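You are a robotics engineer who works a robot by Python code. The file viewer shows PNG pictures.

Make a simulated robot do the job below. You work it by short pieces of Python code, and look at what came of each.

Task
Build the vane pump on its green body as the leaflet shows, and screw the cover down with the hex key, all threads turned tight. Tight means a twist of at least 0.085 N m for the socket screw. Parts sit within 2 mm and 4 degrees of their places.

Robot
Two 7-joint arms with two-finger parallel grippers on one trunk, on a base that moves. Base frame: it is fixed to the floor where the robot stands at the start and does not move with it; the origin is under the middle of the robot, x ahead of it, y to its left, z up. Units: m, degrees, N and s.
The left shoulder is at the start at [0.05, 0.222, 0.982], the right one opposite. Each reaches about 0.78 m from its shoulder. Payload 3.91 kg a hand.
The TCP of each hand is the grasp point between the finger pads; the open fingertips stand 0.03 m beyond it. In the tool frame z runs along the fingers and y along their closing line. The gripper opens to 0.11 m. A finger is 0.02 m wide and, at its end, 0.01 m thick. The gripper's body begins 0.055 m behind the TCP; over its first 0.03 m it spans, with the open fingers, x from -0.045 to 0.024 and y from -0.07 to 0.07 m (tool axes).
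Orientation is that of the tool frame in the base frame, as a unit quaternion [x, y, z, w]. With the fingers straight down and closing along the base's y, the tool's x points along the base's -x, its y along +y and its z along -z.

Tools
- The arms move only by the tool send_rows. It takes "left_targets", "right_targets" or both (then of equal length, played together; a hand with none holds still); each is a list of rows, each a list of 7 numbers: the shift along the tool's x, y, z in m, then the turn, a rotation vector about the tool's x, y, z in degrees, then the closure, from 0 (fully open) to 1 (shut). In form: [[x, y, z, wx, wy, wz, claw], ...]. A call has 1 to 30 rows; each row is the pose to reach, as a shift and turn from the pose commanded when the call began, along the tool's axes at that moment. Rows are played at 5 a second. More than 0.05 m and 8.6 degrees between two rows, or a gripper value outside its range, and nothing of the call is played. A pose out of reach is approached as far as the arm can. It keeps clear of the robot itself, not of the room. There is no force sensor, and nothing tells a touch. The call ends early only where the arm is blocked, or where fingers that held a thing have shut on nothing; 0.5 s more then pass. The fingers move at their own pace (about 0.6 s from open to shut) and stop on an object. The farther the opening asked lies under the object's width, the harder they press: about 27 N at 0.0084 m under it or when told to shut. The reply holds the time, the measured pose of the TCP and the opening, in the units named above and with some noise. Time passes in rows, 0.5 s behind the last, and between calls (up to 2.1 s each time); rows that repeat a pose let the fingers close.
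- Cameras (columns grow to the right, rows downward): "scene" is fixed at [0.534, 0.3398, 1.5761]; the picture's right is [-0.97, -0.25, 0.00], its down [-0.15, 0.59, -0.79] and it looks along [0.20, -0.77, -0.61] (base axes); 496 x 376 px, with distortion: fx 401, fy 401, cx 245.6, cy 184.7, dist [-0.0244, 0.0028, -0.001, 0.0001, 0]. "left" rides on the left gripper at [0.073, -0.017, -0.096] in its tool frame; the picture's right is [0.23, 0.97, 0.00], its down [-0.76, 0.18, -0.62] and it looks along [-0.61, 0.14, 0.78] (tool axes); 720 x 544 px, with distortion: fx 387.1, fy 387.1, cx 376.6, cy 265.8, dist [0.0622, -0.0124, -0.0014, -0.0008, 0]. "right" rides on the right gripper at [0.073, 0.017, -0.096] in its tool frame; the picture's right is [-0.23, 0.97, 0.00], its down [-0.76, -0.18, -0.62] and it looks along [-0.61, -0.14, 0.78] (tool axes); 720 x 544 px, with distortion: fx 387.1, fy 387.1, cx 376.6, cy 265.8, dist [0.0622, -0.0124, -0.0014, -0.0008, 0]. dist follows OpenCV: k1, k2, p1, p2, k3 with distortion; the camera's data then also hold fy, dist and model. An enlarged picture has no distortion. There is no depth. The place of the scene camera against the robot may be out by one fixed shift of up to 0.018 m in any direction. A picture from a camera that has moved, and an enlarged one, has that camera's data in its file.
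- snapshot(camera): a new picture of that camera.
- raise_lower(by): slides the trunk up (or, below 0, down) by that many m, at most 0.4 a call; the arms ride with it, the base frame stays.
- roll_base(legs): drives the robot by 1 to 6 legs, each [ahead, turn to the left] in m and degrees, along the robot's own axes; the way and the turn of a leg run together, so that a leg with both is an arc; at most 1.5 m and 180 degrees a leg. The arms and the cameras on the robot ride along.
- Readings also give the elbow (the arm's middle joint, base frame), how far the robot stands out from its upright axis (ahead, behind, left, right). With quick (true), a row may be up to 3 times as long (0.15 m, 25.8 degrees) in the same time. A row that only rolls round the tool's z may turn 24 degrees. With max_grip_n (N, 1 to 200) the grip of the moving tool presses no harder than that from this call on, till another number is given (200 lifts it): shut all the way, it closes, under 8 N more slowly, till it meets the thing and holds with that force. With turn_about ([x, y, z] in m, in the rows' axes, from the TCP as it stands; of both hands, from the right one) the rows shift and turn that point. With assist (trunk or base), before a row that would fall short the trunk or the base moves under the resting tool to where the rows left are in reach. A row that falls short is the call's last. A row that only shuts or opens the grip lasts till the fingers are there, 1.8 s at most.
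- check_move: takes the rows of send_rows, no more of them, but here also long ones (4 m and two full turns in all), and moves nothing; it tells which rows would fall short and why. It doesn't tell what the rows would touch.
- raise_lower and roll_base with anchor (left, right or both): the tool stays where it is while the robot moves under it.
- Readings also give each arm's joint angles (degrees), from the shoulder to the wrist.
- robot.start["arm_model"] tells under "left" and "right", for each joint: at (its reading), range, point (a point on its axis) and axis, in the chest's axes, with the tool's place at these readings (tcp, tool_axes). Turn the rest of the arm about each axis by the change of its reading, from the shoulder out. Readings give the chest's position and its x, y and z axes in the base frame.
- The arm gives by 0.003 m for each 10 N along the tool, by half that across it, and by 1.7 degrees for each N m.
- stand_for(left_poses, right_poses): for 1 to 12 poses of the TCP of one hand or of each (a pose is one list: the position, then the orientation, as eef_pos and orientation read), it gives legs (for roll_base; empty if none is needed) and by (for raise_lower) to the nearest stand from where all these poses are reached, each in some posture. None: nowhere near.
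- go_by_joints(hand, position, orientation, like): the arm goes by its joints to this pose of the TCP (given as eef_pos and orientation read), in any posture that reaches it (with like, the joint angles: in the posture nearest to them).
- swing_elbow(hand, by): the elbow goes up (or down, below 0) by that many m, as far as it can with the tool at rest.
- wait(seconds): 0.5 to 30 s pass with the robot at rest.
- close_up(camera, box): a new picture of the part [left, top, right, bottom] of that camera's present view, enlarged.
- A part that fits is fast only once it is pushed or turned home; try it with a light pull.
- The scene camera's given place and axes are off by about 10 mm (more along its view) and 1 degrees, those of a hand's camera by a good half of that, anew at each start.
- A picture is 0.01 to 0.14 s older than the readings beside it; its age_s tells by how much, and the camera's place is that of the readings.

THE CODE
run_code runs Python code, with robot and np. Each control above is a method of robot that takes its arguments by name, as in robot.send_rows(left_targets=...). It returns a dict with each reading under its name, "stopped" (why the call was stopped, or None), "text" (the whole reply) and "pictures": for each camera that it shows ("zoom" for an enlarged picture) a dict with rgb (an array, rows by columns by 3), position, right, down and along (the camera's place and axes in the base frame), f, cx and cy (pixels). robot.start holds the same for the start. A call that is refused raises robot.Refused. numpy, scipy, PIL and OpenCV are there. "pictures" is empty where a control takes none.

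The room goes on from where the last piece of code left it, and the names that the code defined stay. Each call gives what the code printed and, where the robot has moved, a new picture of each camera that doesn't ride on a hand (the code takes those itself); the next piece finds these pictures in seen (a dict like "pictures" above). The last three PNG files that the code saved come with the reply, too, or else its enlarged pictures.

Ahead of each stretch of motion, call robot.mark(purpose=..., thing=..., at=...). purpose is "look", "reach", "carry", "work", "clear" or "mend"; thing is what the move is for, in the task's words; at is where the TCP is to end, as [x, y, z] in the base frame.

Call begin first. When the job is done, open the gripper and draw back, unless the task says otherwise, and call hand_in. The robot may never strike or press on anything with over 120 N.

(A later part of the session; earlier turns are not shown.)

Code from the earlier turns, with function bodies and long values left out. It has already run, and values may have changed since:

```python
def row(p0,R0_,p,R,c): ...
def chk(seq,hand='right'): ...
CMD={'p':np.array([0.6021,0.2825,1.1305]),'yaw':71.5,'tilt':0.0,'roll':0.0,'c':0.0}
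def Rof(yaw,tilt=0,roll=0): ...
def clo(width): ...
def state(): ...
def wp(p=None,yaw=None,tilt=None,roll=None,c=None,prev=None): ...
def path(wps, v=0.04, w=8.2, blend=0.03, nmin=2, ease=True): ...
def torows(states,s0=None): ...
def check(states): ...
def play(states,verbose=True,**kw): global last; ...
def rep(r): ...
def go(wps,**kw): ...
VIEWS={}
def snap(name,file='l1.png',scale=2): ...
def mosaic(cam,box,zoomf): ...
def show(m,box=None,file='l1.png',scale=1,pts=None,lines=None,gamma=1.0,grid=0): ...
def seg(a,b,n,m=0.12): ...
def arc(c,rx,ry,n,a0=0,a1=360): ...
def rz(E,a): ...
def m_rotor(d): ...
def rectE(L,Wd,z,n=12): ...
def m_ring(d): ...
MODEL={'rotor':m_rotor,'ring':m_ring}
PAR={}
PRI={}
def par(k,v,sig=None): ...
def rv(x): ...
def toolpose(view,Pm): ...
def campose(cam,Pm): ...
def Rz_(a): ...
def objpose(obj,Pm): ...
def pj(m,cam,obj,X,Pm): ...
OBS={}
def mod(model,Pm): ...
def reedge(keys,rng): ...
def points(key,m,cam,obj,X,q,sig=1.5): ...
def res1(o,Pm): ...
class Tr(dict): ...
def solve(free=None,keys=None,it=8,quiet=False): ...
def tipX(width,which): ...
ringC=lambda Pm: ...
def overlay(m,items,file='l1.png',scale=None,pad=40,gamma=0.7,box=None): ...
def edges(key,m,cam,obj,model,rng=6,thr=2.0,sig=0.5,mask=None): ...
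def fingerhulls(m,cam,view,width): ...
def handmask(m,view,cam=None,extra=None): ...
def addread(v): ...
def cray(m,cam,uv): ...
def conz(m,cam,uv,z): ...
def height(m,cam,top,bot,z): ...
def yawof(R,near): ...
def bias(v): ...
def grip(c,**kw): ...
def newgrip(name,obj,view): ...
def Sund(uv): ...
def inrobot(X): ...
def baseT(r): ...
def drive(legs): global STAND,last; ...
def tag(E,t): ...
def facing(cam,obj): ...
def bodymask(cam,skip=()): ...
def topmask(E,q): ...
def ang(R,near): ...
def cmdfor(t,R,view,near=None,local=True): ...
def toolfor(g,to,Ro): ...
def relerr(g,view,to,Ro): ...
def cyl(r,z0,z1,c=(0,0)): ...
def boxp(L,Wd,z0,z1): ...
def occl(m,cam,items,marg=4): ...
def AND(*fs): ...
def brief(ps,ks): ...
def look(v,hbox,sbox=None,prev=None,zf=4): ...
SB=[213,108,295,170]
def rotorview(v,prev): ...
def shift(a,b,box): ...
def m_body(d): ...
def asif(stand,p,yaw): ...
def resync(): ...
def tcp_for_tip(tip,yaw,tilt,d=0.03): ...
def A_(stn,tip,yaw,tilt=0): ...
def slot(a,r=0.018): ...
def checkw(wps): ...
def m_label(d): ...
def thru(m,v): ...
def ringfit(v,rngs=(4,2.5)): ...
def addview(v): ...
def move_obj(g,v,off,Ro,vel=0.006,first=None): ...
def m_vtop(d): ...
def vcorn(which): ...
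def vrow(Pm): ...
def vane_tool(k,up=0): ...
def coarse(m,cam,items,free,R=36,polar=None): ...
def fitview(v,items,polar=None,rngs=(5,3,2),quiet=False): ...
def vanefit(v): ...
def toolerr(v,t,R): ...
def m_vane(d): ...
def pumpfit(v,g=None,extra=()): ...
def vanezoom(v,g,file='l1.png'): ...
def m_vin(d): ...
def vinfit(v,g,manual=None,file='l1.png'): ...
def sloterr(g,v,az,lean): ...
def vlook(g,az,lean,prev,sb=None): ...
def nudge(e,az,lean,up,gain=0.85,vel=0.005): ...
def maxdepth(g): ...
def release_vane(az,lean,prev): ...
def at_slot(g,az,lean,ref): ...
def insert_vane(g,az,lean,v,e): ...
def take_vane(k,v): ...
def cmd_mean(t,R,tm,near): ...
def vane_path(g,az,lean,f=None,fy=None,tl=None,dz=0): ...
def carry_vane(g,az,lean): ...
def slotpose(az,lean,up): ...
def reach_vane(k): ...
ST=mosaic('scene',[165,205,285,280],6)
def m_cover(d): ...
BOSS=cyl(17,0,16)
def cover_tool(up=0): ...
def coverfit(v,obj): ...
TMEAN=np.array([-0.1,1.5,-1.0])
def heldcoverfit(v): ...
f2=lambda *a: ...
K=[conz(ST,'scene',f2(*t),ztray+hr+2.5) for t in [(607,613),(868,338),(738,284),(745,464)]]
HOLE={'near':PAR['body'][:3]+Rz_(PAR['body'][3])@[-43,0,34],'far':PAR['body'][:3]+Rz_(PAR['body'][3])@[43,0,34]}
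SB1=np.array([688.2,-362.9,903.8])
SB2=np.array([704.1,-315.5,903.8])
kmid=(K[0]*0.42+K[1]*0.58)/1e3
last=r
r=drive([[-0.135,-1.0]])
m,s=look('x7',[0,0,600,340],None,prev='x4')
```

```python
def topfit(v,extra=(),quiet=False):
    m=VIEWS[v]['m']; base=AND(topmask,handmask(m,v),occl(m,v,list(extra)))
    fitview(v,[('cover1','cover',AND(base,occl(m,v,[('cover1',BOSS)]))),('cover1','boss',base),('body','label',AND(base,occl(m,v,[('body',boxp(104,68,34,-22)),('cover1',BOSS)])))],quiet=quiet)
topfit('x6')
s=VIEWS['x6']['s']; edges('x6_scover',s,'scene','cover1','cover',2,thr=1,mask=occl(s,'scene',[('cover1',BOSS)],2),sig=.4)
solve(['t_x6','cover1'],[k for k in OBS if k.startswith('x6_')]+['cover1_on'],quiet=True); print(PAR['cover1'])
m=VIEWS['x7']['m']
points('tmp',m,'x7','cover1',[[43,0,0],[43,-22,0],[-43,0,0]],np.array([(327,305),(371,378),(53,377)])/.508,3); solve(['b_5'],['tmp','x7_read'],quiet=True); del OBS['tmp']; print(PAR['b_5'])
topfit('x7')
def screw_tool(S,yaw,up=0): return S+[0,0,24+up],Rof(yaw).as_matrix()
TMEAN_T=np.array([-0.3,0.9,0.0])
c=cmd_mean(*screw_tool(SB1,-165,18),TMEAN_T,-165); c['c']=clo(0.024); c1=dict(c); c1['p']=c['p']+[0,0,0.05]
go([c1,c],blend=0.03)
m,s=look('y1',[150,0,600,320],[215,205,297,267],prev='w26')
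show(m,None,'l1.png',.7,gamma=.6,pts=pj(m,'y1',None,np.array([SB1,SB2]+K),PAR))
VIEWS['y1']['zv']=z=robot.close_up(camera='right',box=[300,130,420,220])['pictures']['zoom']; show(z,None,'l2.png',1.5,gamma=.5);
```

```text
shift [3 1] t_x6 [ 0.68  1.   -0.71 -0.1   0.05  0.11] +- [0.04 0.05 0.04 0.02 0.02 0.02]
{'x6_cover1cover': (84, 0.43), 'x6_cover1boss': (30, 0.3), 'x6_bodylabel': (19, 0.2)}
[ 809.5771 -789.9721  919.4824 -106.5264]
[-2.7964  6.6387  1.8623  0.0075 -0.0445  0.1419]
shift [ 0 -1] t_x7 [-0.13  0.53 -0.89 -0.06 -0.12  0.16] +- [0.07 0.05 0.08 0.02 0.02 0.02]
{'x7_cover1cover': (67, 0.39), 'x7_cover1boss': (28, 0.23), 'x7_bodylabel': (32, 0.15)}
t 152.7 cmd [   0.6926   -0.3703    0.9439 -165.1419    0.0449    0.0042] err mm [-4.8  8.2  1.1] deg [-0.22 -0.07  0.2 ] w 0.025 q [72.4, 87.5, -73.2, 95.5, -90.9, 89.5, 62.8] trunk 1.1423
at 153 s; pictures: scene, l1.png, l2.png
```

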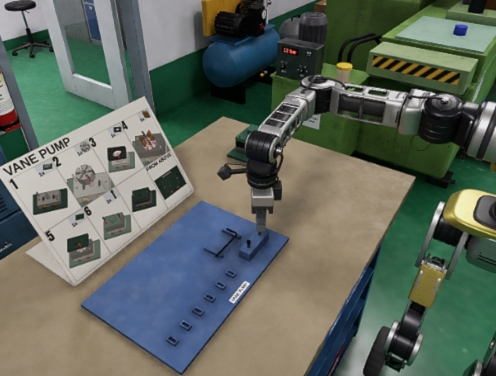

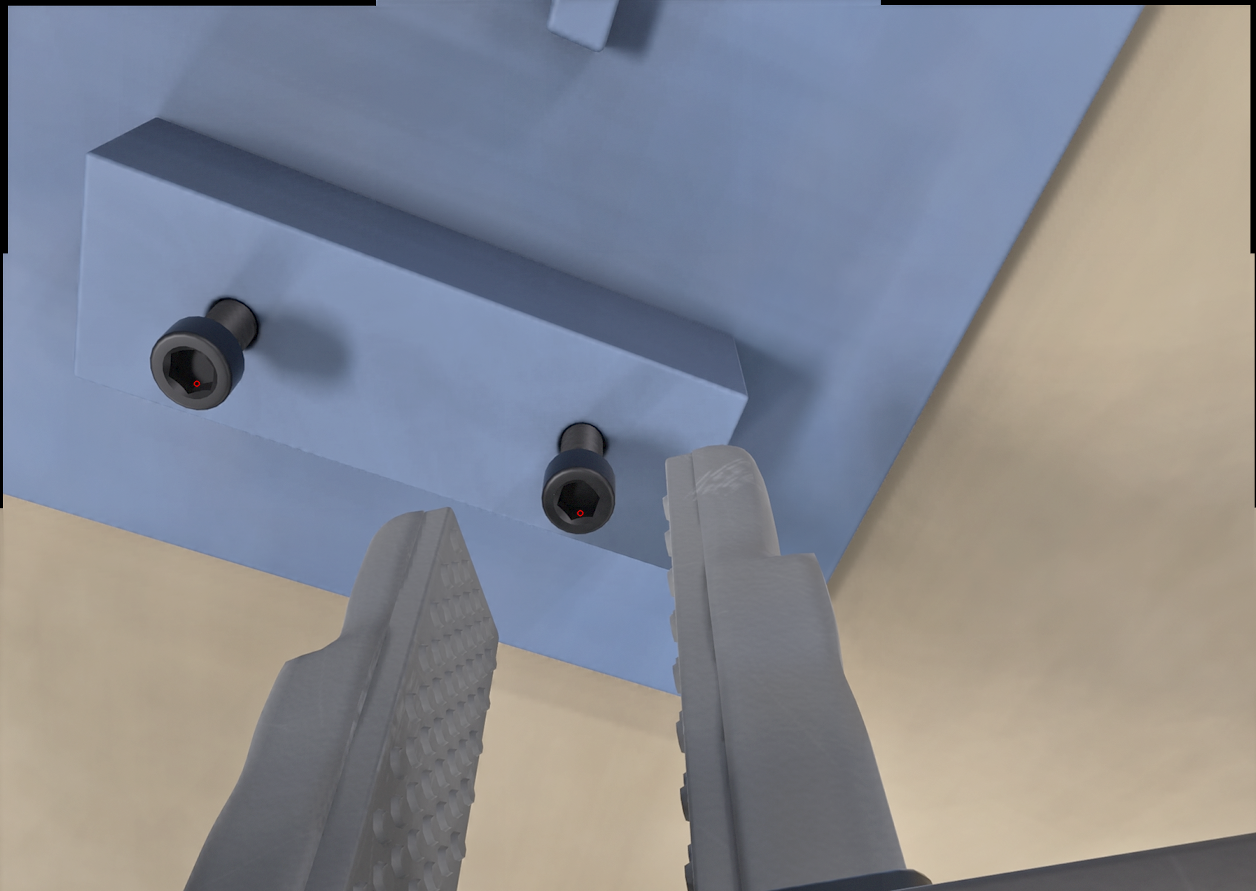

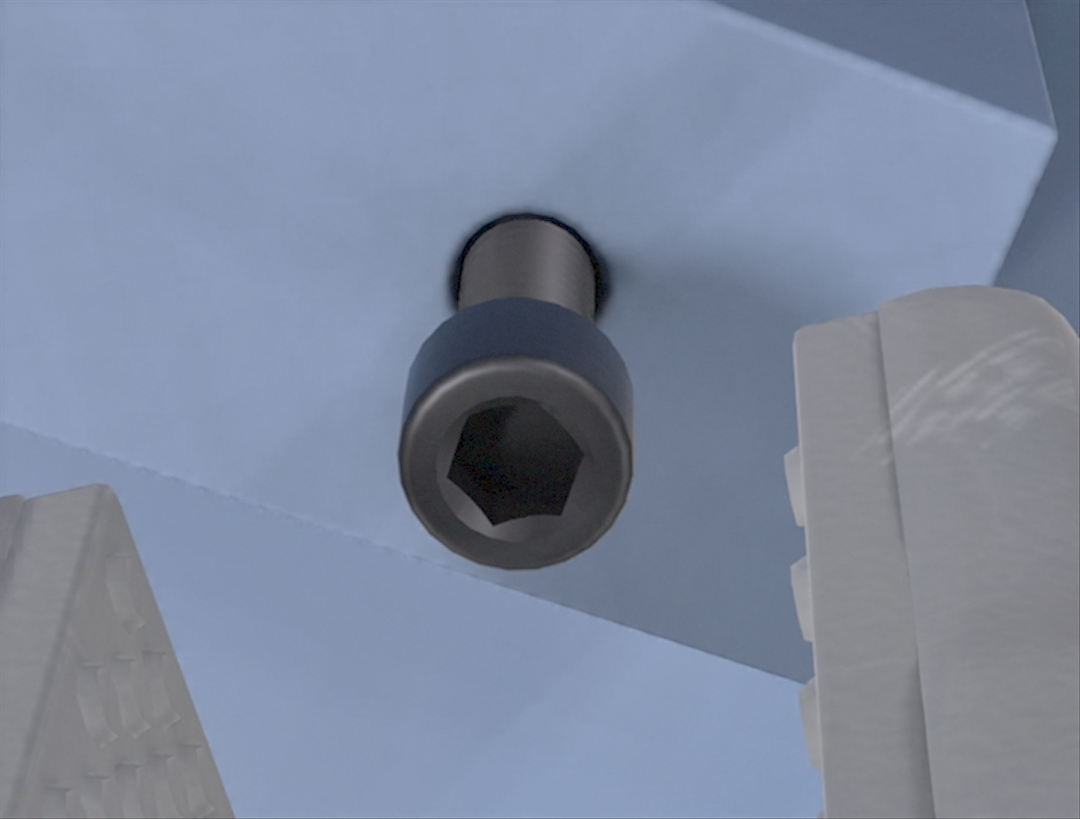

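```python
MODEL['block']=lambda d:rectE(d[0],d[1],0,12); par('d_block',[30,90],[.5,.5])
par('block',np.r_[(SB1[:2]+SB2[:2])/2,884.8,-18.48])
m=VIEWS['y1']['m']
points('y1_blk',m,'y1','block',[[15,45,0],[15,-45,0],[-15,45,0]],np.array([(87,153),(748,396),(75,374)])/.7,2)
points('s_blk',ST,'scene','block',[[15,45,0],[-15,45,0],[-15,-45,0]],np.array([(885,532),(1014,591),(1244,323)])/2,.7)
OBS['blk_z']=dict(kind='f',f=lambda Pm:Pm['block'][2:]-[Pm['ring0'][2]-22+25.3,Pm['v1'][3]],sig=np.array([.3,.1]))
solve(['block','t_y1'],['y1_blk','s_blk','blk_z','y1_read'],quiet=True)
for rng in (4,2):
    edges('y1_blk',m,'y1','block','block',rng,thr=1,mask=handmask(m,'y1'),sig=1); edges('s_blk',ST,'scene','block','block',min(rng,3),thr=1)
    for vv in 'pq': edges(vv+'_blk',VIEWS[vv]['m'],vv,'block','block',rng+1,thr=1,sig=1)
    solve(['block','d_block','t_y1'],['y1_blk','s_blk','p_blk','q_blk','blk_z','y1_read'],quiet=rng>2)
def screw_edges(key,m,cam,obj,rng,shank=(-12,-18),head=True,tip=None,mask=None,sig=.6,thr=1.5):
    c=facing(cam,obj); a=np.degrees(np.arctan2(c[1],c[0])); dist=np.linalg.norm(c[:2]); Es=[]
    def side(r,z0,z1,n):
        b=np.degrees(np.arccos(min(1,r/dist)))
        return [rz(seg([r,0,z0],[r,0,z1],n,.05),a+sg*b) for sg in (-1,1)]
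    if head: Es+=[arc([0,0,-0.5],4.97,4.97,12,a+105,a+255),arc([0,0,-5.9],4.97,4.97,12,a-75,a+75)]+side(4.97,-1,-5.5,3)
    if shank: Es+=side(2.97,shank[0],shank[1],max(4,int(abs(shank[0]-shank[1])/2)))
    if tip: Es+=[arc([0,0,tip[0]],tip[1],tip[1],8,a-55,a+55)]
    E=np.vstack(Es); MODEL['scr'+key]=lambda d,E=E:E
    edges(key,m,cam,obj,'scr'+key,rng,mask=mask,sig=sig,thr=thr)
for nm,sy in (('sa0',-25),('sb0',25)): par(nm,np.r_[PAR['block'][:3]+Rz_(PAR['block'][3])@[0,sy,19],0])
z=VIEWS['y1']['zv']
par('hexv',[3.1,-0.2],[.3,.2])
def hexX(Pm): return np.array([[Pm['hexv'][0]*np.cos(a),Pm['hexv'][0]*np.sin(a),Pm['hexv'][1]] for a in np.radians(np.arange(6)*60)])
q_=np.array([(446,476),(494,526),(561,515),(584,455),(538,402),(469,415)])/1.5
d_=conz(z,'y1',q_[0],903.8)-conz(z,'y1',q_[3],903.8); PAR['sa0'][3]=np.degrees(np.arctan2(d_[1],d_[0]))
points('y1_hex',z,'y1','sa0',hexX,q_,1)
for rng in (8,4,2):
    for nm in ('sa0','sb0'):
        screw_edges('y1_'+nm,m,'y1',nm,rng,shank=(-15,-18.5)); screw_edges('s_'+nm,ST,'scene',nm,min(rng,2.5),sig=.3)
    solve(['sa0','sb0','hexv'],quiet=rng>2)
overlay(m,[('y1','block','block')]+[('y1',nm,'scry1_'+nm) for nm in ('sa0','sb0')])
overlay(ST,[('scene','block','block')]+[('scene',nm,'scrs_'+nm) for nm in ('sa0','sb0')],'l2.png',pad=10)
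print(toolerr('y1',*screw_tool(PAR['sa0'][:3],-165,18)))
```

```text
block [ 696.34 -338.84  885.09  -18.45] +- [0.03 0.06 0.07 0.05]
d_block [29.89 89.81] +- [0.04 0.1 ]
t_y1 [-2.07  0.85 -0.56 -0.14  0.    0.05] +- [0.1  0.13 0.18 0.07 0.07 0.06]
{'y1_blk': (37, 0.23), 's_blk': (46, 0.18), 'p_blk': (18, 0.18), 'q_blk': (18, 0.36), 'blk_z': (2, 0.16), 'y1_read': (12, 0.16)}
sa0 [ 688.37 -362.56  903.82  101.51] +- [0.02 0.01 0.04 0.52]
sb0 [ 704.23 -315.09  903.94   22.92] +- [0.02 0.02 0.03 0.8 ]
hexv [ 2.94 -0.27] +- [0.03 0.06]
{'y1_hex': (12, 0.25), 'y1_sa0': (38, 0.64), 's_sa0': (37, 0.37), 'y1_sb0': (36, 0.24), 's_sb0': (38, 0.27)}
l1.png box [66, 196, 1102, 841] scale 1.158
l2.png box [434, 124, 628, 303] scale 4
(array([-2.  , -0.05,  0.58]), array([-0.14, -0.04, -0.05]))
at 153 s; pictures: l1.png, l2.png
```

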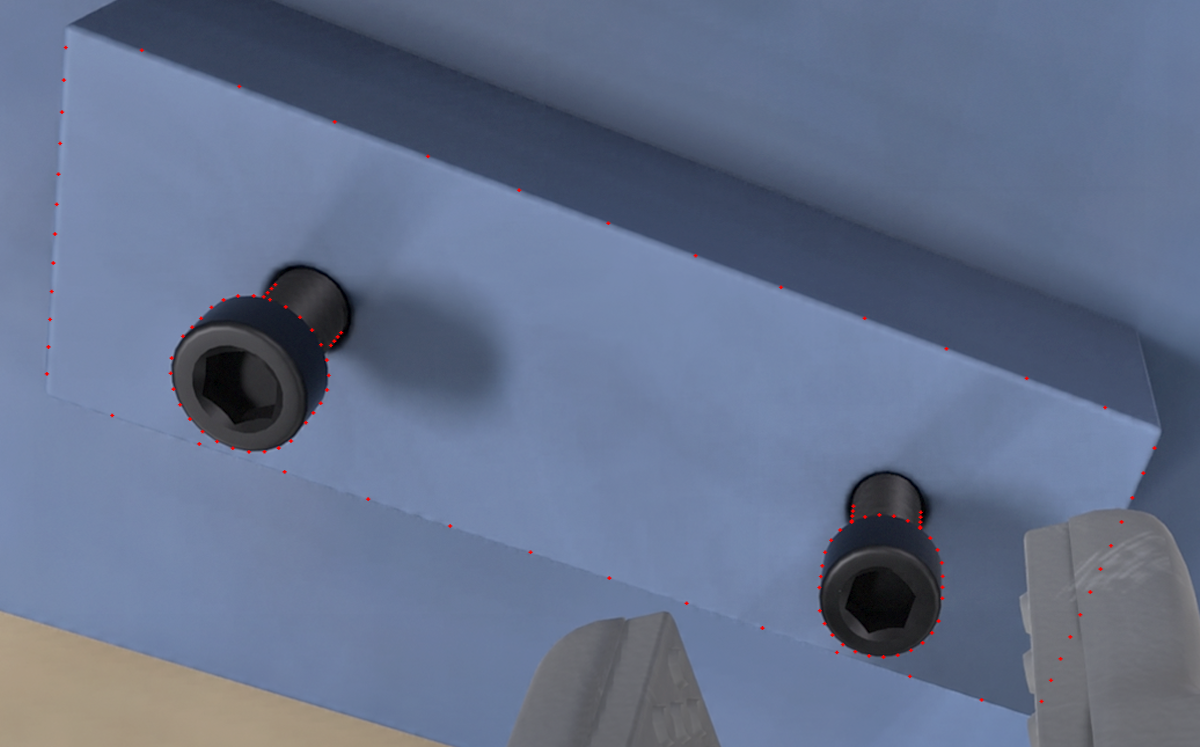

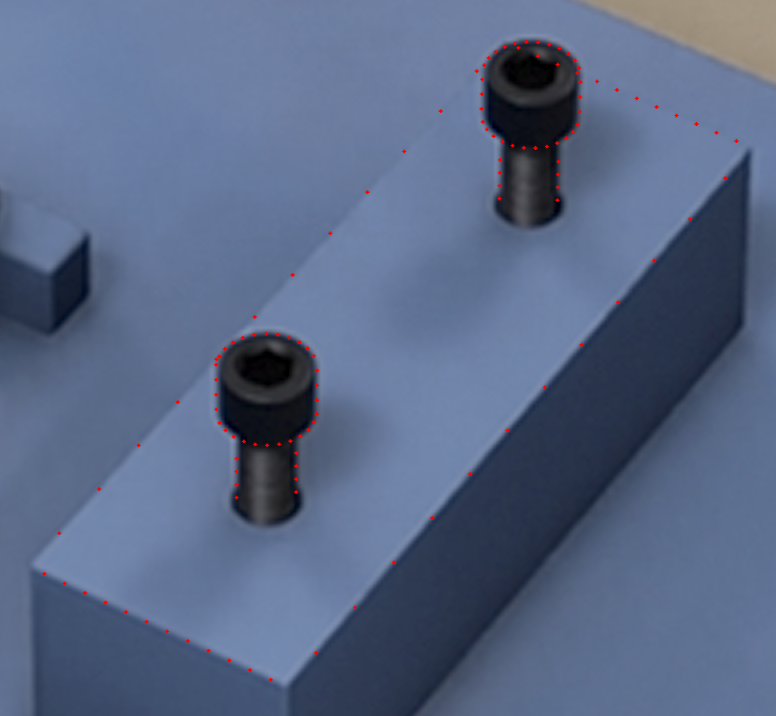

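```python
def blockfit(v,screws=()):
    m=VIEWS[v]['m']; items=[('block','block',AND(topmask,handmask(m,v),occl(m,v,[(s_,cyl(5,0,-19)) for s_ in screws])))]
    for s_ in screws:
        screw_edges('tmp',m,v,s_,3,shank=None); MODEL['scr'+v+s_]=MODEL['scrtmp']; del OBS['tmp']; items.append((s_,'scr'+v+s_,handmask(m,v)))
    fitview(v,items)
def take_screw(nm,v,v2,screws):
    S=PAR[nm][:3]
    go([cmd_mean(*screw_tool(S,-165,-0.3),0.3*TMEAN_T+0.7*PAR['t_'+v][:3],-165)],v=0.012)
    look(v2,[120,40,560,320],None,prev=v); blockfit(v2,screws); e,er=toolerr(v2,*screw_tool(S,-165,-0.3)); print(e,er); assert np.abs(e).max()<2.2
    g='g_'+nm[:2]; newgrip(g,nm,v2)
    if abs(e[1])>0.7 or abs(e[2])>1.2:
        d=-0.8*e; p=CMD['p']+Rof(-165).as_matrix()@d/1e3; PAR[g][:3]-=d; play([wp(p=p),wp(p=p,c=1.0)])
    else: grip(1.0)
    PAR[g][1]=-0.08; PRI[g]=(PAR[g].copy(),np.array([1,.3,.5,.7,3,.5])); assert 0.008<last['right_gripper_width']<0.011; return g
def carry_screw(g,hole,up):
    robot.mark(purpose='carry',thing='socket screw',at=list(HOLE[hole]/1e3+[0,0,0.034]))
    R=Rof(-165).as_matrix(); c=cmd_mean(HOLE[hole]+[0,0,44.4+up]-R@PAR[g][:3],R,TMEAN,-165); c1=dict(c); c1['p']=c['p']+[0,0,0.03]
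    go([dict(p=CMD['p']+[0,0,0.095]),c1,c],blend=0.04)
g=take_screw('sa0','y1','y2',('sa0','sb0'))
TMEAN=np.array([-0.3,0.6,-0.9]); carry_screw(g,'far',8)
m,s=look('y3',[60,0,560,330],[213,100,295,162],prev='x7'); topfit('y3',[((g,'y3'),cyl(5,0,-45))])
VIEWS['y3']['zv']=z=robot.close_up(camera='right',box=[310,120,430,210])['pictures']['zoom']
screw_edges('y3_scr',z,'y3',(g,'y3'),3,shank=(-18,-43),tip=(-43.9,2.97)); screw_edges('y3_sscr',s,'scene',(g,'y3'),3,shank=(-16,-43),head=False,tip=(-43.9,2.97))
overlay(z,[('y3',(g,'y3'),'scry3_scr')],gamma=.55,pad=70); overlay(s,[('scene',(g,'y3'),'scry3_sscr')],'l2.png',pad=50,scale=5)
```

```text
t 154.0 cmd [   0.694    -0.3699    0.926  -165.1419    0.0449    0.0042] err mm [-5.6  7.2  0.1] deg [-0.11 -0.06  0.2 ] w 0.025 q [70.4, 87.3, -74.5, 95.0, -91.3, 86.1, 62.5] trunk 1.1423
shift [-8  5] t_y2 [-1.89  0.3  -1.21 -0.11  0.01  0.09] +- [0.04 0.02 0.05 0.03 0.04 0.02]
{'y2_blockblock': (31, 0.3), 'y2_sa0scry2sa0': (29, 0.56), 'y2_sb0scry2sb0': (30, 0.53)}
[-0.5   0.51  0.81] [-0.1  -0.04 -0.09]
t 154.5 cmd [   0.694    -0.3699    0.926  -165.1419    0.0449    0.0042] err mm [-6.   6.7  0.9] deg [-0.22 -0.07  0.2 ] w 0.009 q [70.3, 87.4, -74.5, 95.0, -91.3, 86.1, 62.4] trunk 1.1423
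t 158.2 cmd [   0.8      -0.8387    0.9941 -165.1419    0.0449    0.0042] err mm [-3.8  9.   0.3] deg [-0.22 -0.07  0.32] w 0.009 q [85.0, 123.3, -81.3, 50.3, -91.0, 95.2, -18.1] trunk 1.1421
shift [  9 -12] t_y3 [-1.22  1.8  -0.86 -0.17  0.03  0.17] +- [0.04 0.03 0.04 0.02 0.03 0.02]
{'y3_cover1cover': (54, 0.43), 'y3_cover1boss': (30, 0.18), 'y3_bodylabel': (7, 0.48)}
l1.png box [120, 120, 435, 546] scale 2.347
l2.png box [220, 57, 331, 203] scale 5
at 158 s; pictures: scene, l1.png, l2.png
```

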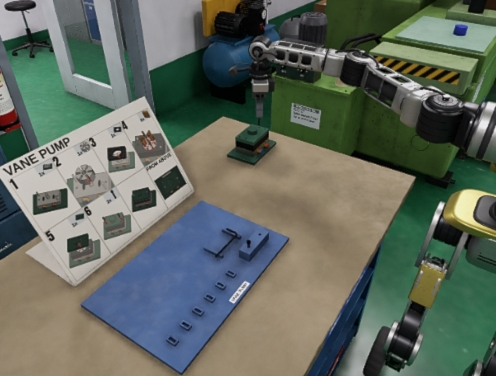

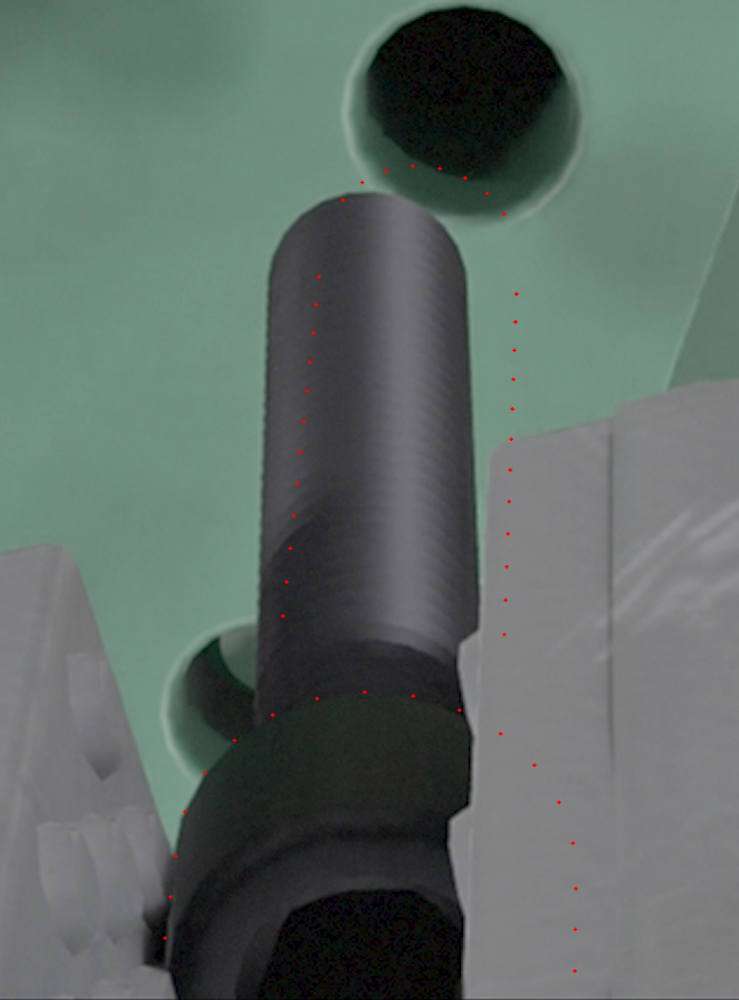

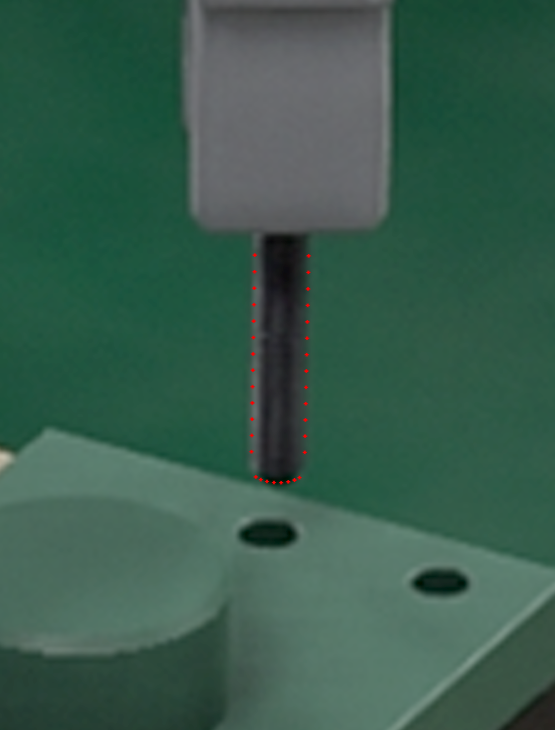

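```python
SL=[43.4]
def heldscrew(v,g,rngs=(25,10,4,2),zmin=None,tip=True):
    z,s=VIEWS[v]['zv'],VIEWS[v]['s']; zl_=zmin or -SL[0]+1.5
    for rng in rngs:
        tp=(-SL[0]+0.5,2.97) if (tip and rng<12) else None
        screw_edges(v+'_scr',z,v,(g,v),rng,shank=(-18,zl_),tip=tp,mask=handmask(z,v) if rng<12 else (lambda E,q:(E[:,2]<-30)|((E[:,2]>-7)&handmask(z,v)(E,q))),thr=4)
        screw_edges(v+'_sscr',s,'scene',(g,v),3,shank=(-17,zl_),head=False,tip=tp,sig=.4)
        solve([g],[v+'_scr',v+'_sscr'],quiet=True)
    brief([g],[v+'_scr',v+'_sscr'])
    overlay(z,[(v,(g,v),'scr'+v+'_scr')],gamma=.55,pad=70,scale=1.6); overlay(s,[('scene',(g,v),'scr'+v+'_sscr')],'l2.png',pad=50,scale=4)
def tiperr(g,v,hole):
    t,R=objpose((g,v),PAR); e=t+R@[0,0,-SL[0]]-HOLE[hole]; lean=np.degrees(np.cross([0,0,1],R[:,2])); print('tip',np.round(e,2),'lean',np.round(lean,2)); return e,lean
PRI[g]=(PRI[g][0],np.array([1,.3,.5,3,3,.5]))
heldscrew('y3',g,tip=False)
for L_ in (42.5,43,43.5,44,44.5):
    screw_edges('tmp',z,'y3',(g,'y3'),8,shank=None,head=False,tip=(-L_+.5,2.97),thr=4); a=np.median(res1(OBS['tmp'],PAR))
    screw_edges('tmp',s,'scene',(g,'y3'),3,shank=None,head=False,tip=(-L_+.5,2.97)); print(L_,a,np.median(res1(OBS['tmp'],PAR)))
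del OBS['tmp']
C1=PAR['cover1']; B=PAR['body']
for nm,x in (('near',-43),('far',43)): HOLE[nm]=np.r_[(0.7*(C1[:3]+Rz_(C1[3])@[x,0,0])+0.3*(B[:3]+Rz_(B[3])@[x,0,0]))[:2],B[2]+34]
e,lean=tiperr(g,'y3','far')
```

```text
g_sa [ 0.7  -0.11 24.58  2.28 -0.7  -0.  ] +- [0.17 0.08 0.31 0.14 0.31 0.5 ]
{'y3_scr': (16, 0.48), 'y3_sscr': (24, 1.23)}
l1.png box [119, 176, 432, 546] scale 1.6
l2.png box [220, 62, 331, 199] scale 4
42.5 0.06203927113170325 -0.19749849748622672
43 2.2165009771106456 0.5990858056832477
43.5 4.4629407425746095 1.3881668404736351
44 5.766834946602616 2.132315593059965
44.5 4.965313745456134 2.912357605700905
tip [-1.84  2.76  7.39] lean [ 1.96  1.29 -0.  ]
at 158 s; pictures: l1.png, l2.png
```

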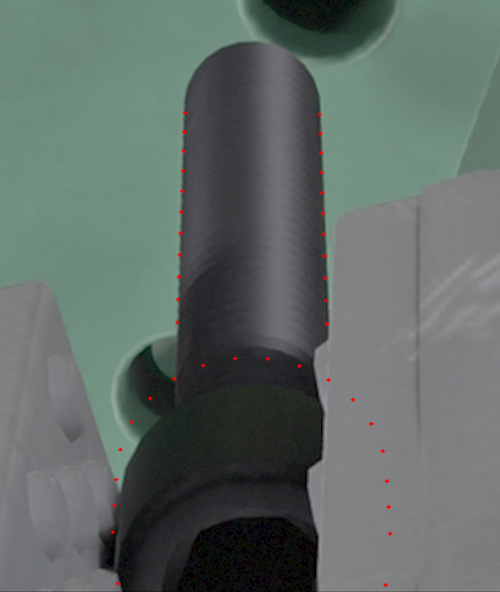

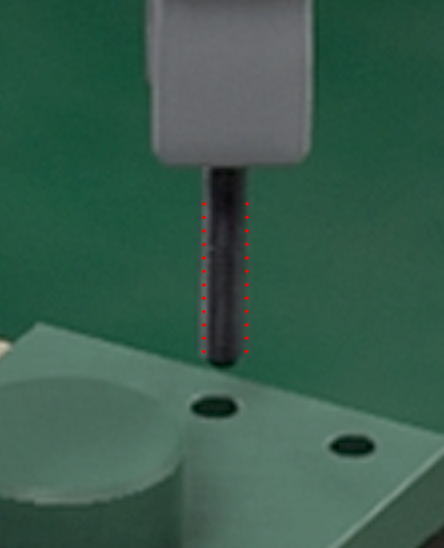

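```python
def heldscrew(v,g,rngs=(25,10,4,2),zmin=None,tip=True):
    z,s=VIEWS[v]['zv'],VIEWS[v]['s']; zl_=zmin or -SL[0]+1.5
    for rng in rngs:
        tp=(-SL[0]+0.5,2.97) if (tip and rng<12) else None
        screw_edges(v+'_hd',z,v,(g,v),min(rng,5),shank=None,mask=handmask(z,v),thr=.7)
        screw_edges(v+'_scr',z,v,(g,v),rng,shank=(-18,zl_),tip=tp,head=False,mask=handmask(z,v) if rng<12 else (lambda E,q:(E[:,2]<-30)),thr=4)
        screw_edges(v+'_sscr',s,'scene',(g,v),3,shank=(-17,zl_),head=False,tip=tp,sig=.6)
        solve([g],[v+'_hd',v+'_scr',v+'_sscr'],quiet=True)
    brief([g],[v+'_hd',v+'_scr',v+'_sscr'])
    overlay(z,[(v,(g,v),'scr'+v+'_scr'),(v,(g,v),'scr'+v+'_hd')],gamma=.55,pad=70,scale=1.6); overlay(s,[('scene',(g,v),'scr'+v+'_sscr')],'l2.png',pad=50,scale=4)
PAR[g][:3]=PRI[g][0][:3]; heldscrew('y3',g,rngs=(10,4,2),tip=False)
for L_ in (43,43.5,44,44.5):
    screw_edges('tmp',z,'y3',(g,'y3'),8,shank=None,head=False,tip=(-L_+.5,2.97),thr=4); a=np.median(res1(OBS['tmp'],PAR))
    screw_edges('tmp',s,'scene',(g,'y3'),3,shank=None,head=False,tip=(-L_+.5,2.97)); print(L_,a,np.median(res1(OBS['tmp'],PAR)))
del OBS['tmp']
e,lean=tiperr(g,'y3','far')
```

```text
g_sa [ 0.27 -0.04 23.15  2.32  0.11 -0.  ] +- [0.19 0.08 0.36 0.13 0.39 0.5 ]
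{'y3_hd': (5, 0.67), 'y3_scr': (15, 0.32), 'y3_sscr': (24, 1.26)}
l1.png box [120, 182, 435, 546] scale 1.6
l2.png box [220, 60, 332, 197] scale 4
43 -2.388914277121766 -1.6807510216323767
43.5 0.15675112403342895 -0.854011249523654
44 2.398732083480337 -0.036761448887549814
44.5 4.455679618311563 0.771037909259539
tip [-1.65  2.76  8.81] lean [ 2.21  0.51 -0.  ]
at 158 s; pictures: l1.png, l2.png
```

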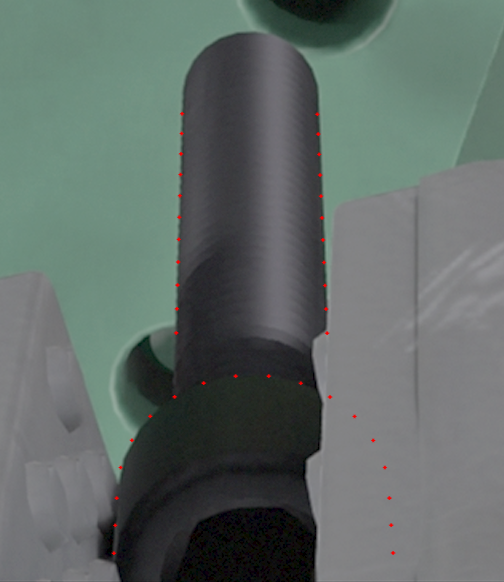

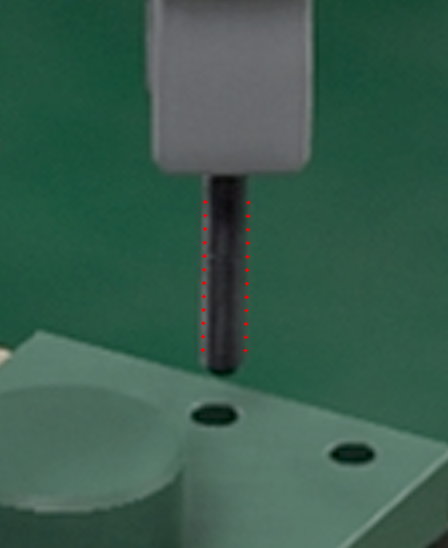

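```python
SL[0]=43.8
def aim_screw(g,v,hole,up,gain=0.65,upright=True):
    ta,Ra=toolpose(v,PAR); t,R=objpose((g,v),PAR); tip=Ra.T@(t+R@[0,0,-SL[0]]-ta)
    Rn=rv(np.degrees(np.cross(R[:,2],[0,0,1])))@Ra if upright else Ra
    c=cmdfor(HOLE[hole]+[0,0,up]-Rn@tip,Rn,v); c['p']=c['p']+(1-gain)*(PAR['t_'+v][:3]-TMEAN)/1e3; return c
YC=[3]
def screwlook(g,hole,prev,**kw):
    YC[0]+=1; v='y%d'%YC[0]; look(v,[60,0,620,330],[213,100,295,162],prev=prev); topfit(v,[((g,v),cyl(5,0,-45))])
    VIEWS[v]['zv']=robot.close_up(camera='right',box=[310,120,430,210])['pictures']['zoom']
    PRI[g]=(PAR[g].copy(),np.array([.3,.2,.3,2,2,.5])); heldscrew(v,g,rngs=(10,4,2),**kw); return (v,)+tiperr(g,v,hole)
TMEAN=np.array([-0.8,1.2,-0.9])
go([aim_screw(g,'y3','far',2.5)],v=0.005); v,e,lean=screwlook(g,'far','y3')
```

```text
t 159.2 cmd [   0.8009   -0.8386    0.9882 -165.1461    0.127    -2.2645] err mm [-2.7  8.   0.9] deg [-0.04  0.05  0.2 ] w 0.009 q [85.2, 123.7, -82.9, 52.0, -92.0, 93.5, -16.9] trunk 1.1421
shift [-9  4] t_y4 [-0.84  0.66 -1.12 -0.02  0.01  0.19] +- [0.04 0.03 0.04 0.02 0.03 0.02]
{'y4_cover1cover': (51, 0.37), 'y4_cover1boss': (30, 0.23), 'y4_bodylabel': (12, 0.42)}
g_sa [ 0.45 -0.03 22.78  2.25 -0.08 -0.  ] +- [0.06 0.05 0.11 0.07 0.05 0.5 ]
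{'y4_hd': (5, 0.56), 'y4_scr': (22, 0.32), 'y4_sscr': (32, 1.14)}
l1.png box [119, 131, 434, 546] scale 1.6
l2.png box [218, 67, 329, 210] scale 4
tip [ 0.3  -0.78  2.62] lean [ 0.04  0.15 -0.  ]
at 159 s; pictures: scene, l1.png, l2.png
```

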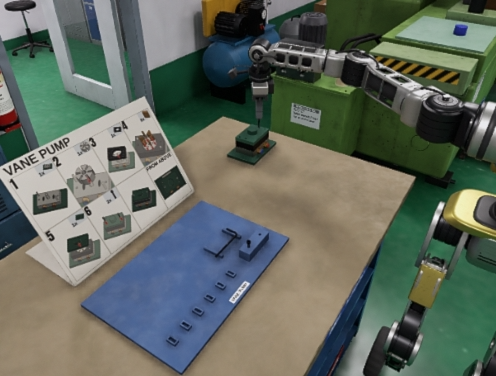

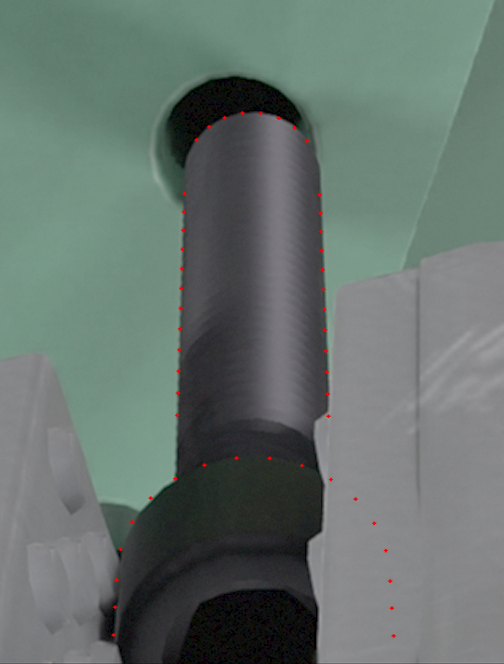

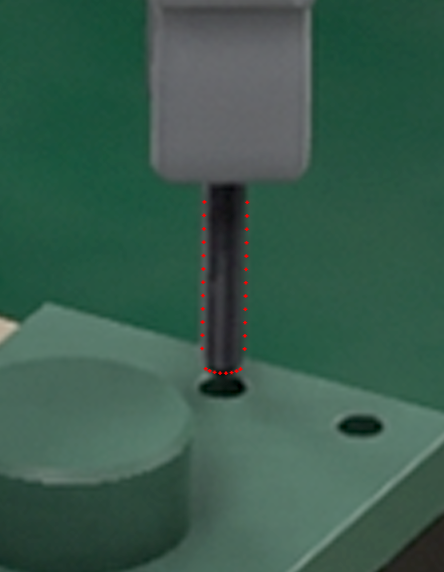

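```python
def shiftto(e,up,gain=0.75,vel=0.005):
    d=np.array([-gain*e[0],-gain*e[1],up-e[2]])/1e3
    if up<0<e[2]: return go([dict(p=CMD['p']+[d[0],d[1],-max(e[2]-0.3,0.3)/1e3]),dict(p=CMD['p']+d)],v=vel,blend=0.0005)
    return go([dict(p=CMD['p']+d)],v=vel)
shiftto(e,1.3); v,e,lean=screwlook(g,'far',v)
if np.linalg.norm(e[:2])<0.45:
    shiftto(e,-4,vel=0.004); v,e,lean=screwlook(g,'far',v,tip=False,zmin=-36)
```

```text
t 159.8 cmd [   0.8007   -0.8381    0.9869 -165.1461    0.127    -2.2645] err mm [-3.8  8.1  1.5] deg [-0.04  0.05  0.2 ] w 0.009 q [85.2, 123.7, -83.1, 52.0, -91.9, 93.4, -16.9] trunk 1.1421
shift [-4  0] t_y5 [-0.67  0.1  -0.75 -0.02  0.01  0.18] +- [0.04 0.03 0.04 0.02 0.02 0.02]
{'y5_cover1cover': (52, 0.42), 'y5_cover1boss': (30, 0.24), 'y5_bodylabel': (12, 0.44)}
g_sa [ 0.57 -0.01 22.52  2.18 -0.1  -0.  ] +- [0.05 0.04 0.1  0.07 0.05 0.5 ]
{'y5_hd': (5, 0.49), 'y5_scr': (24, 0.34), 'y5_sscr': (32, 1.28)}
l1.png box [119, 131, 434, 546] scale 1.6
l2.png box [218, 68, 329, 211] scale 4
tip [ 0.35 -0.79  1.93] lean [-0.04  0.16  0.  ]
at 160 s; pictures: scene, l1.png, l2.png
```

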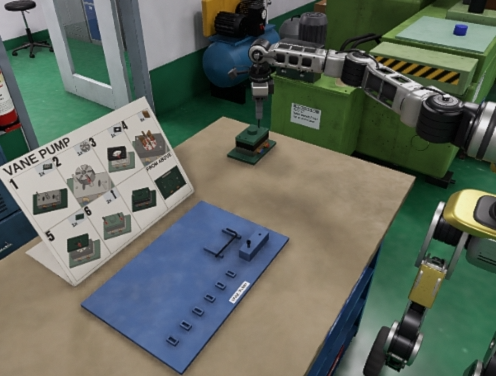

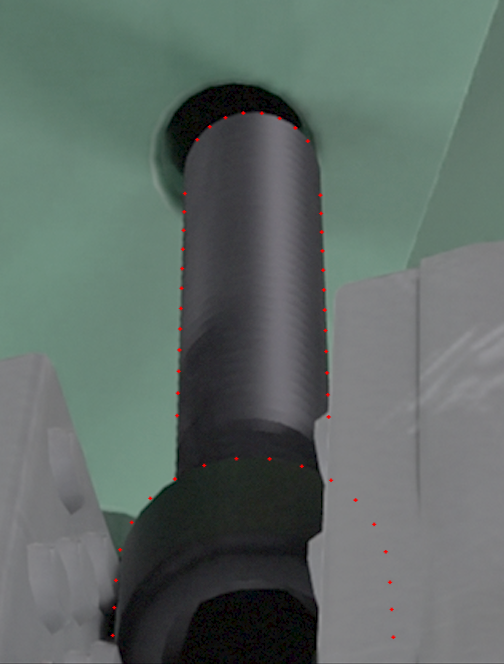

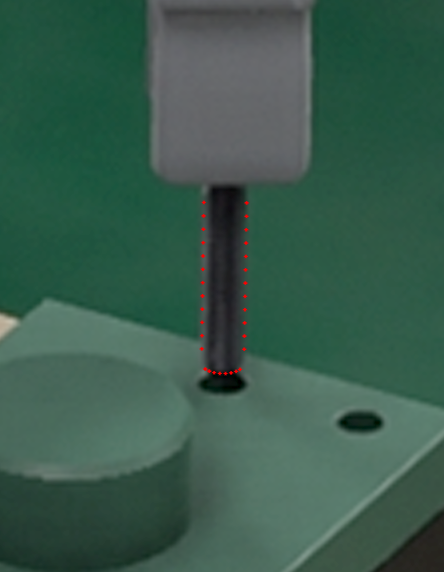

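```python
shiftto(e,1.2,gain=1.0); v,e,lean=screwlook(g,'far',v)
if np.linalg.norm(e[:2])<0.45:
    shiftto(e,-4,vel=0.004); v,e,lean=screwlook(g,'far',v,tip=False,zmin=-36)
```

```text
t 160.4 cmd [   0.8003   -0.8373    0.9861 -165.1461    0.127    -2.2645] err mm [-3.1  8.1 -0.4] deg [-0.04  0.05  0.2 ] w 0.009 q [85.4, 123.8, -83.3, 52.5, -91.9, 93.2, -16.4] trunk 1.1421
shift [9 3] t_y6 [-0.53  0.96 -1.21  0.    0.02  0.15] +- [0.04 0.03 0.04 0.02 0.02 0.02]
{'y6_cover1cover': (52, 0.47), 'y6_cover1boss': (30, 0.24), 'y6_bodylabel': (12, 0.43)}
g_sa [ 0.18 -0.13 23.34  2.23  0.03 -0.  ] +- [0.06 0.04 0.1  0.07 0.05 0.5 ]
{'y6_hd': (5, 0.43), 'y6_scr': (24, 0.3), 'y6_sscr': (32, 0.81)}
l1.png box [120, 131, 434, 546] scale 1.6
l2.png box [218, 73, 329, 215] scale 4
tip [-0.18  0.93 -0.09] lean [ 0.06  0.05 -0.  ]
at 160 s; pictures: scene, l1.png, l2.png
```

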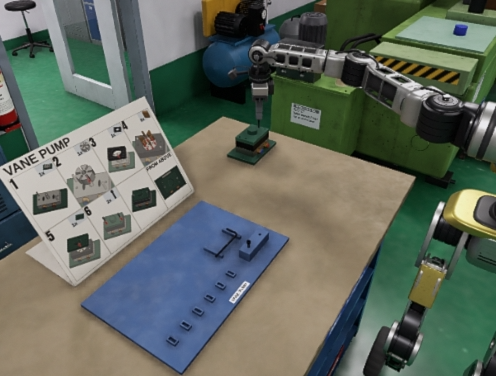

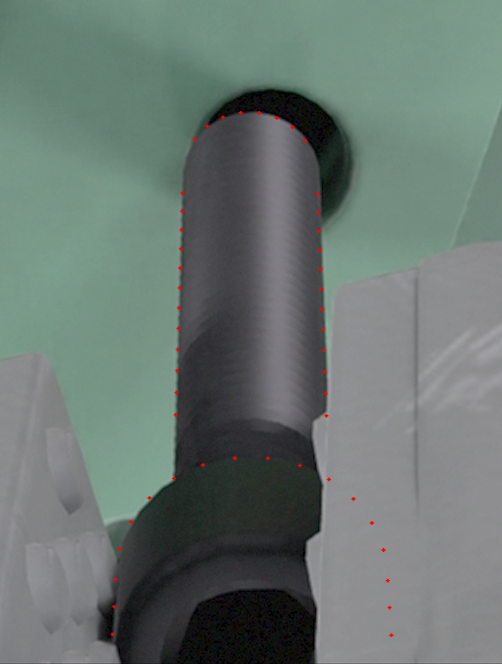

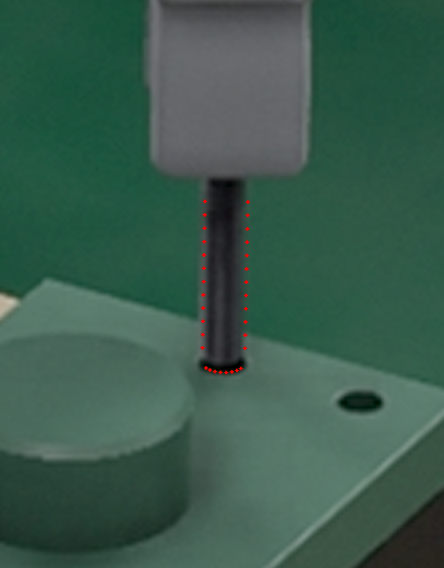

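```python
p_=CMD['p'].copy()
play([wp(p=p_+np.array(d)/1e3) for d in [(0.1,-0.65,0),(0.1,-0.7,-0.7),(0.1,-0.65,-1.8),(0.1,-0.65,-3.2)]])
v,e,lean=screwlook(g,'far',v,tip=False,zmin=-37)
```

```text
t 161.6 cmd [   0.8004   -0.8379    0.9829 -165.1461    0.127    -2.2645] err mm [-2.3  8.9  1.2] deg [-0.04  0.05  0.2 ] w 0.009 q [85.7, 123.7, -83.9, 52.2, -91.8, 92.9, -16.7] trunk 1.1421
shift [-3 -1] t_y7 [-0.46  0.56 -0.88  0.    0.05  0.18] +- [0.04 0.03 0.03 0.02 0.03 0.02]
{'y7_cover1cover': (53, 0.41), 'y7_cover1boss': (30, 0.27), 'y7_bodylabel': (12, 0.34)}
g_sa [ 0.13 -0.15 23.27  2.12  0.34  0.  ] +- [0.13 0.06 0.24 0.13 0.32 0.5 ]
{'y7_hd': (5, 0.07), 'y7_scr': (11, 0.1), 'y7_sscr': (20, 0.85)}
l1.png box [119, 208, 434, 546] scale 1.6
l2.png box [218, 76, 329, 205] scale 4
tip [ 0.15 -0.14 -2.89] lean [ 0.04 -0.25  0.  ]
at 162 s; pictures: scene, l1.png, l2.png
```

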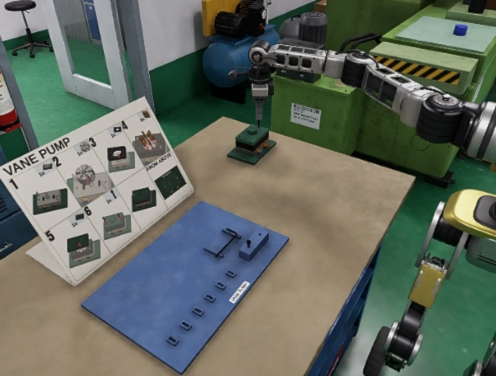

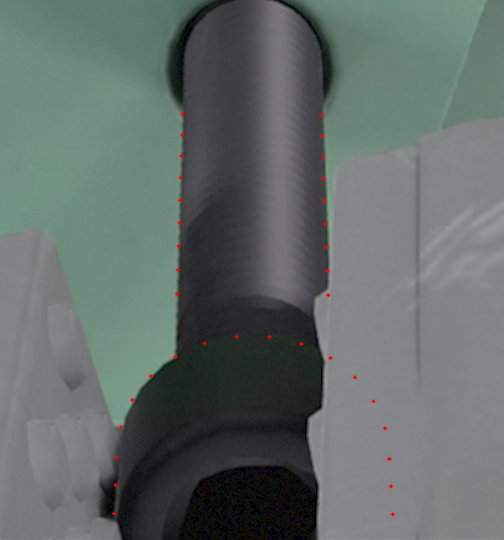

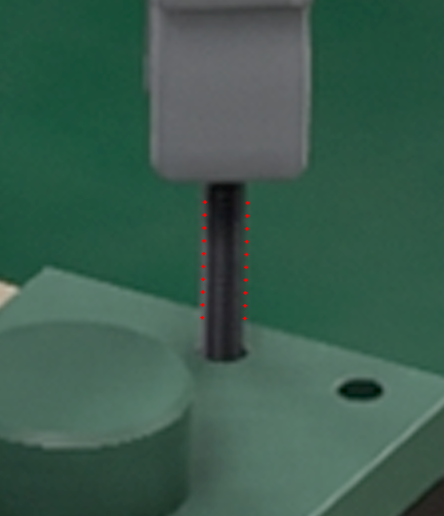

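```python
def headlook(g,hole,prev):
    YC[0]+=1; v='y%d'%YC[0]; look(v,[60,0,660,330],[213,100,295,162],prev=prev); topfit(v,[((g,v),cyl(5,0,-20))]+OCC)
    VIEWS[v]['zv']=z=robot.close_up(camera='right',box=[300,140,420,230])['pictures']['zoom']
    overlay(z,[(v,(g,v),'scry7_hd')],gamma=.5,pad=70,scale=1.6); show(VIEWS[v]['s'],[90,90,380,300],'l2.png',3.5,gamma=.7)
    t,R=objpose((g,v),PAR); e=t-HOLE[hole]; print('head top over cover',np.round(e,2)); return v,e
OCC=[]
shiftto(e,-16,gain=0.5,vel=0.006); v,eh=headlook(g,'far',v)
```

```text
t 162.9 cmd [   0.8004   -0.8378    0.9698 -165.1461    0.127    -2.2645] err mm [-2.8  7.1  0.1] deg [-0.04  0.05  0.2 ] w 0.009 q [87.3, 123.7, -86.8, 52.1, -91.5, 91.2, -16.8] trunk 1.1421
shift [-10   5] t_y8 [-0.18 -0.33 -1.38  0.05  0.04  0.18] +- [0.03 0.02 0.03 0.02 0.02 0.02]
{'y8_cover1cover': (56, 0.36), 'y8_cover1boss': (30, 0.25), 'y8_bodylabel': (13, 0.44)}
l1.png box [179, 229, 494, 546] scale 1.6
head top over cover [ 0.18 -0.97 27.3 ]
at 163 s; pictures: scene, l1.png, l2.png
```

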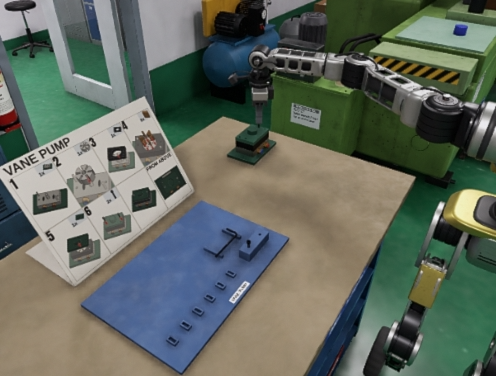

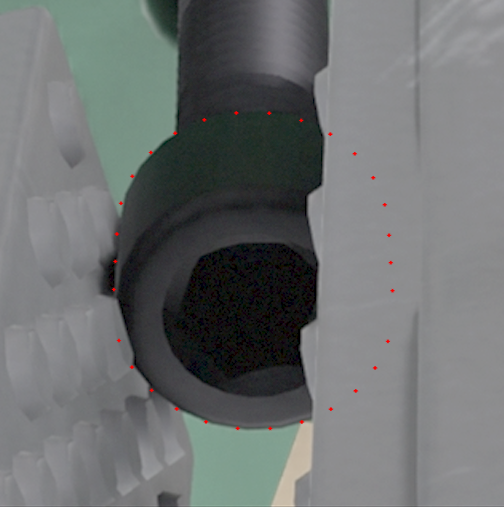

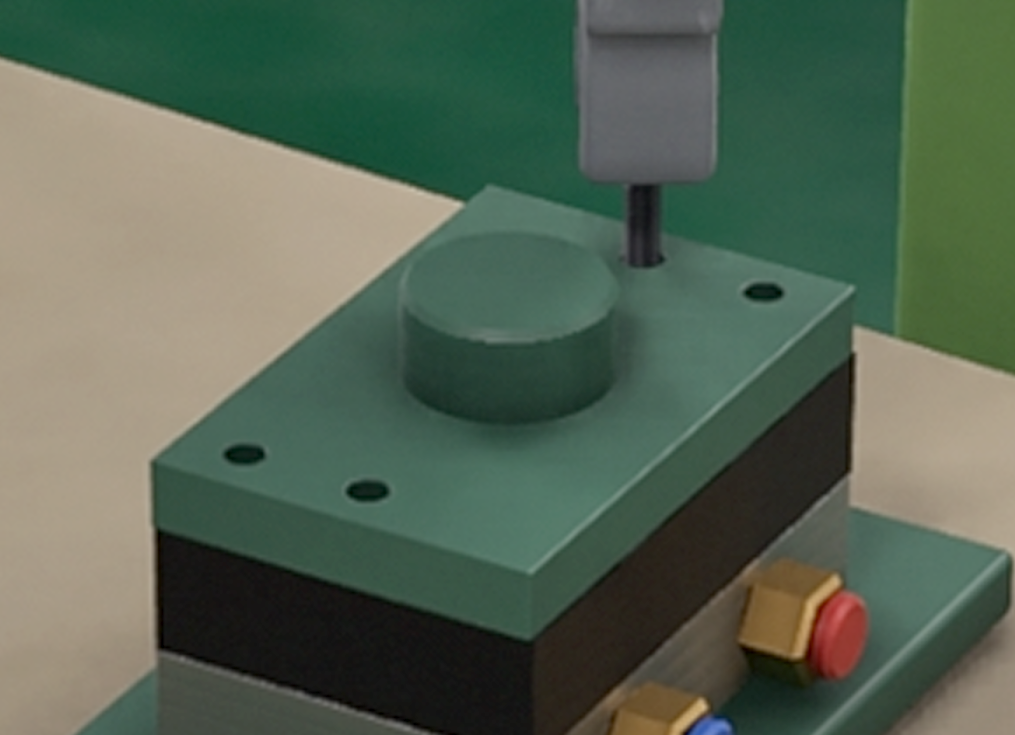

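```python
TMEAN=np.array([-0.4,0.3,-1.1])
def head_cmd(g,hole,up,yaw):
    R=Rof(yaw).as_matrix(); return cmd_mean(HOLE[hole]+[0,0,up]-R@PAR[g][:3],R,TMEAN,yaw)
go([head_cmd(g,'far',8.5,-165)],v=0.006); v,eh=headlook(g,'far',v)
```

```text
t 164.4 cmd [   0.8006   -0.8384    0.9507 -165.1419    0.0449    0.0042] err mm [-2.   8.   1.3] deg [-0.25  0.15  0.2 ] w 0.0087 q [90.0, 123.0, -90.3, 49.8, -90.1, 89.9, -18.4] trunk 1.1421
shift [14 -3] t_y9 [-0.18  0.66 -0.39 -0.28  0.21  0.2 ] +- [0.02 0.01 0.03 0.02 0.02 0.02]
{'y9_cover1cover': (44, 0.34), 'y9_cover1boss': (27, 0.32), 'y9_bodylabel': (14, 0.37)}
l1.png box [179, 229, 494, 546] scale 1.6
head top over cover [0.14 0.25 9.21]
at 164 s; pictures: scene, l1.png, l2.png
```

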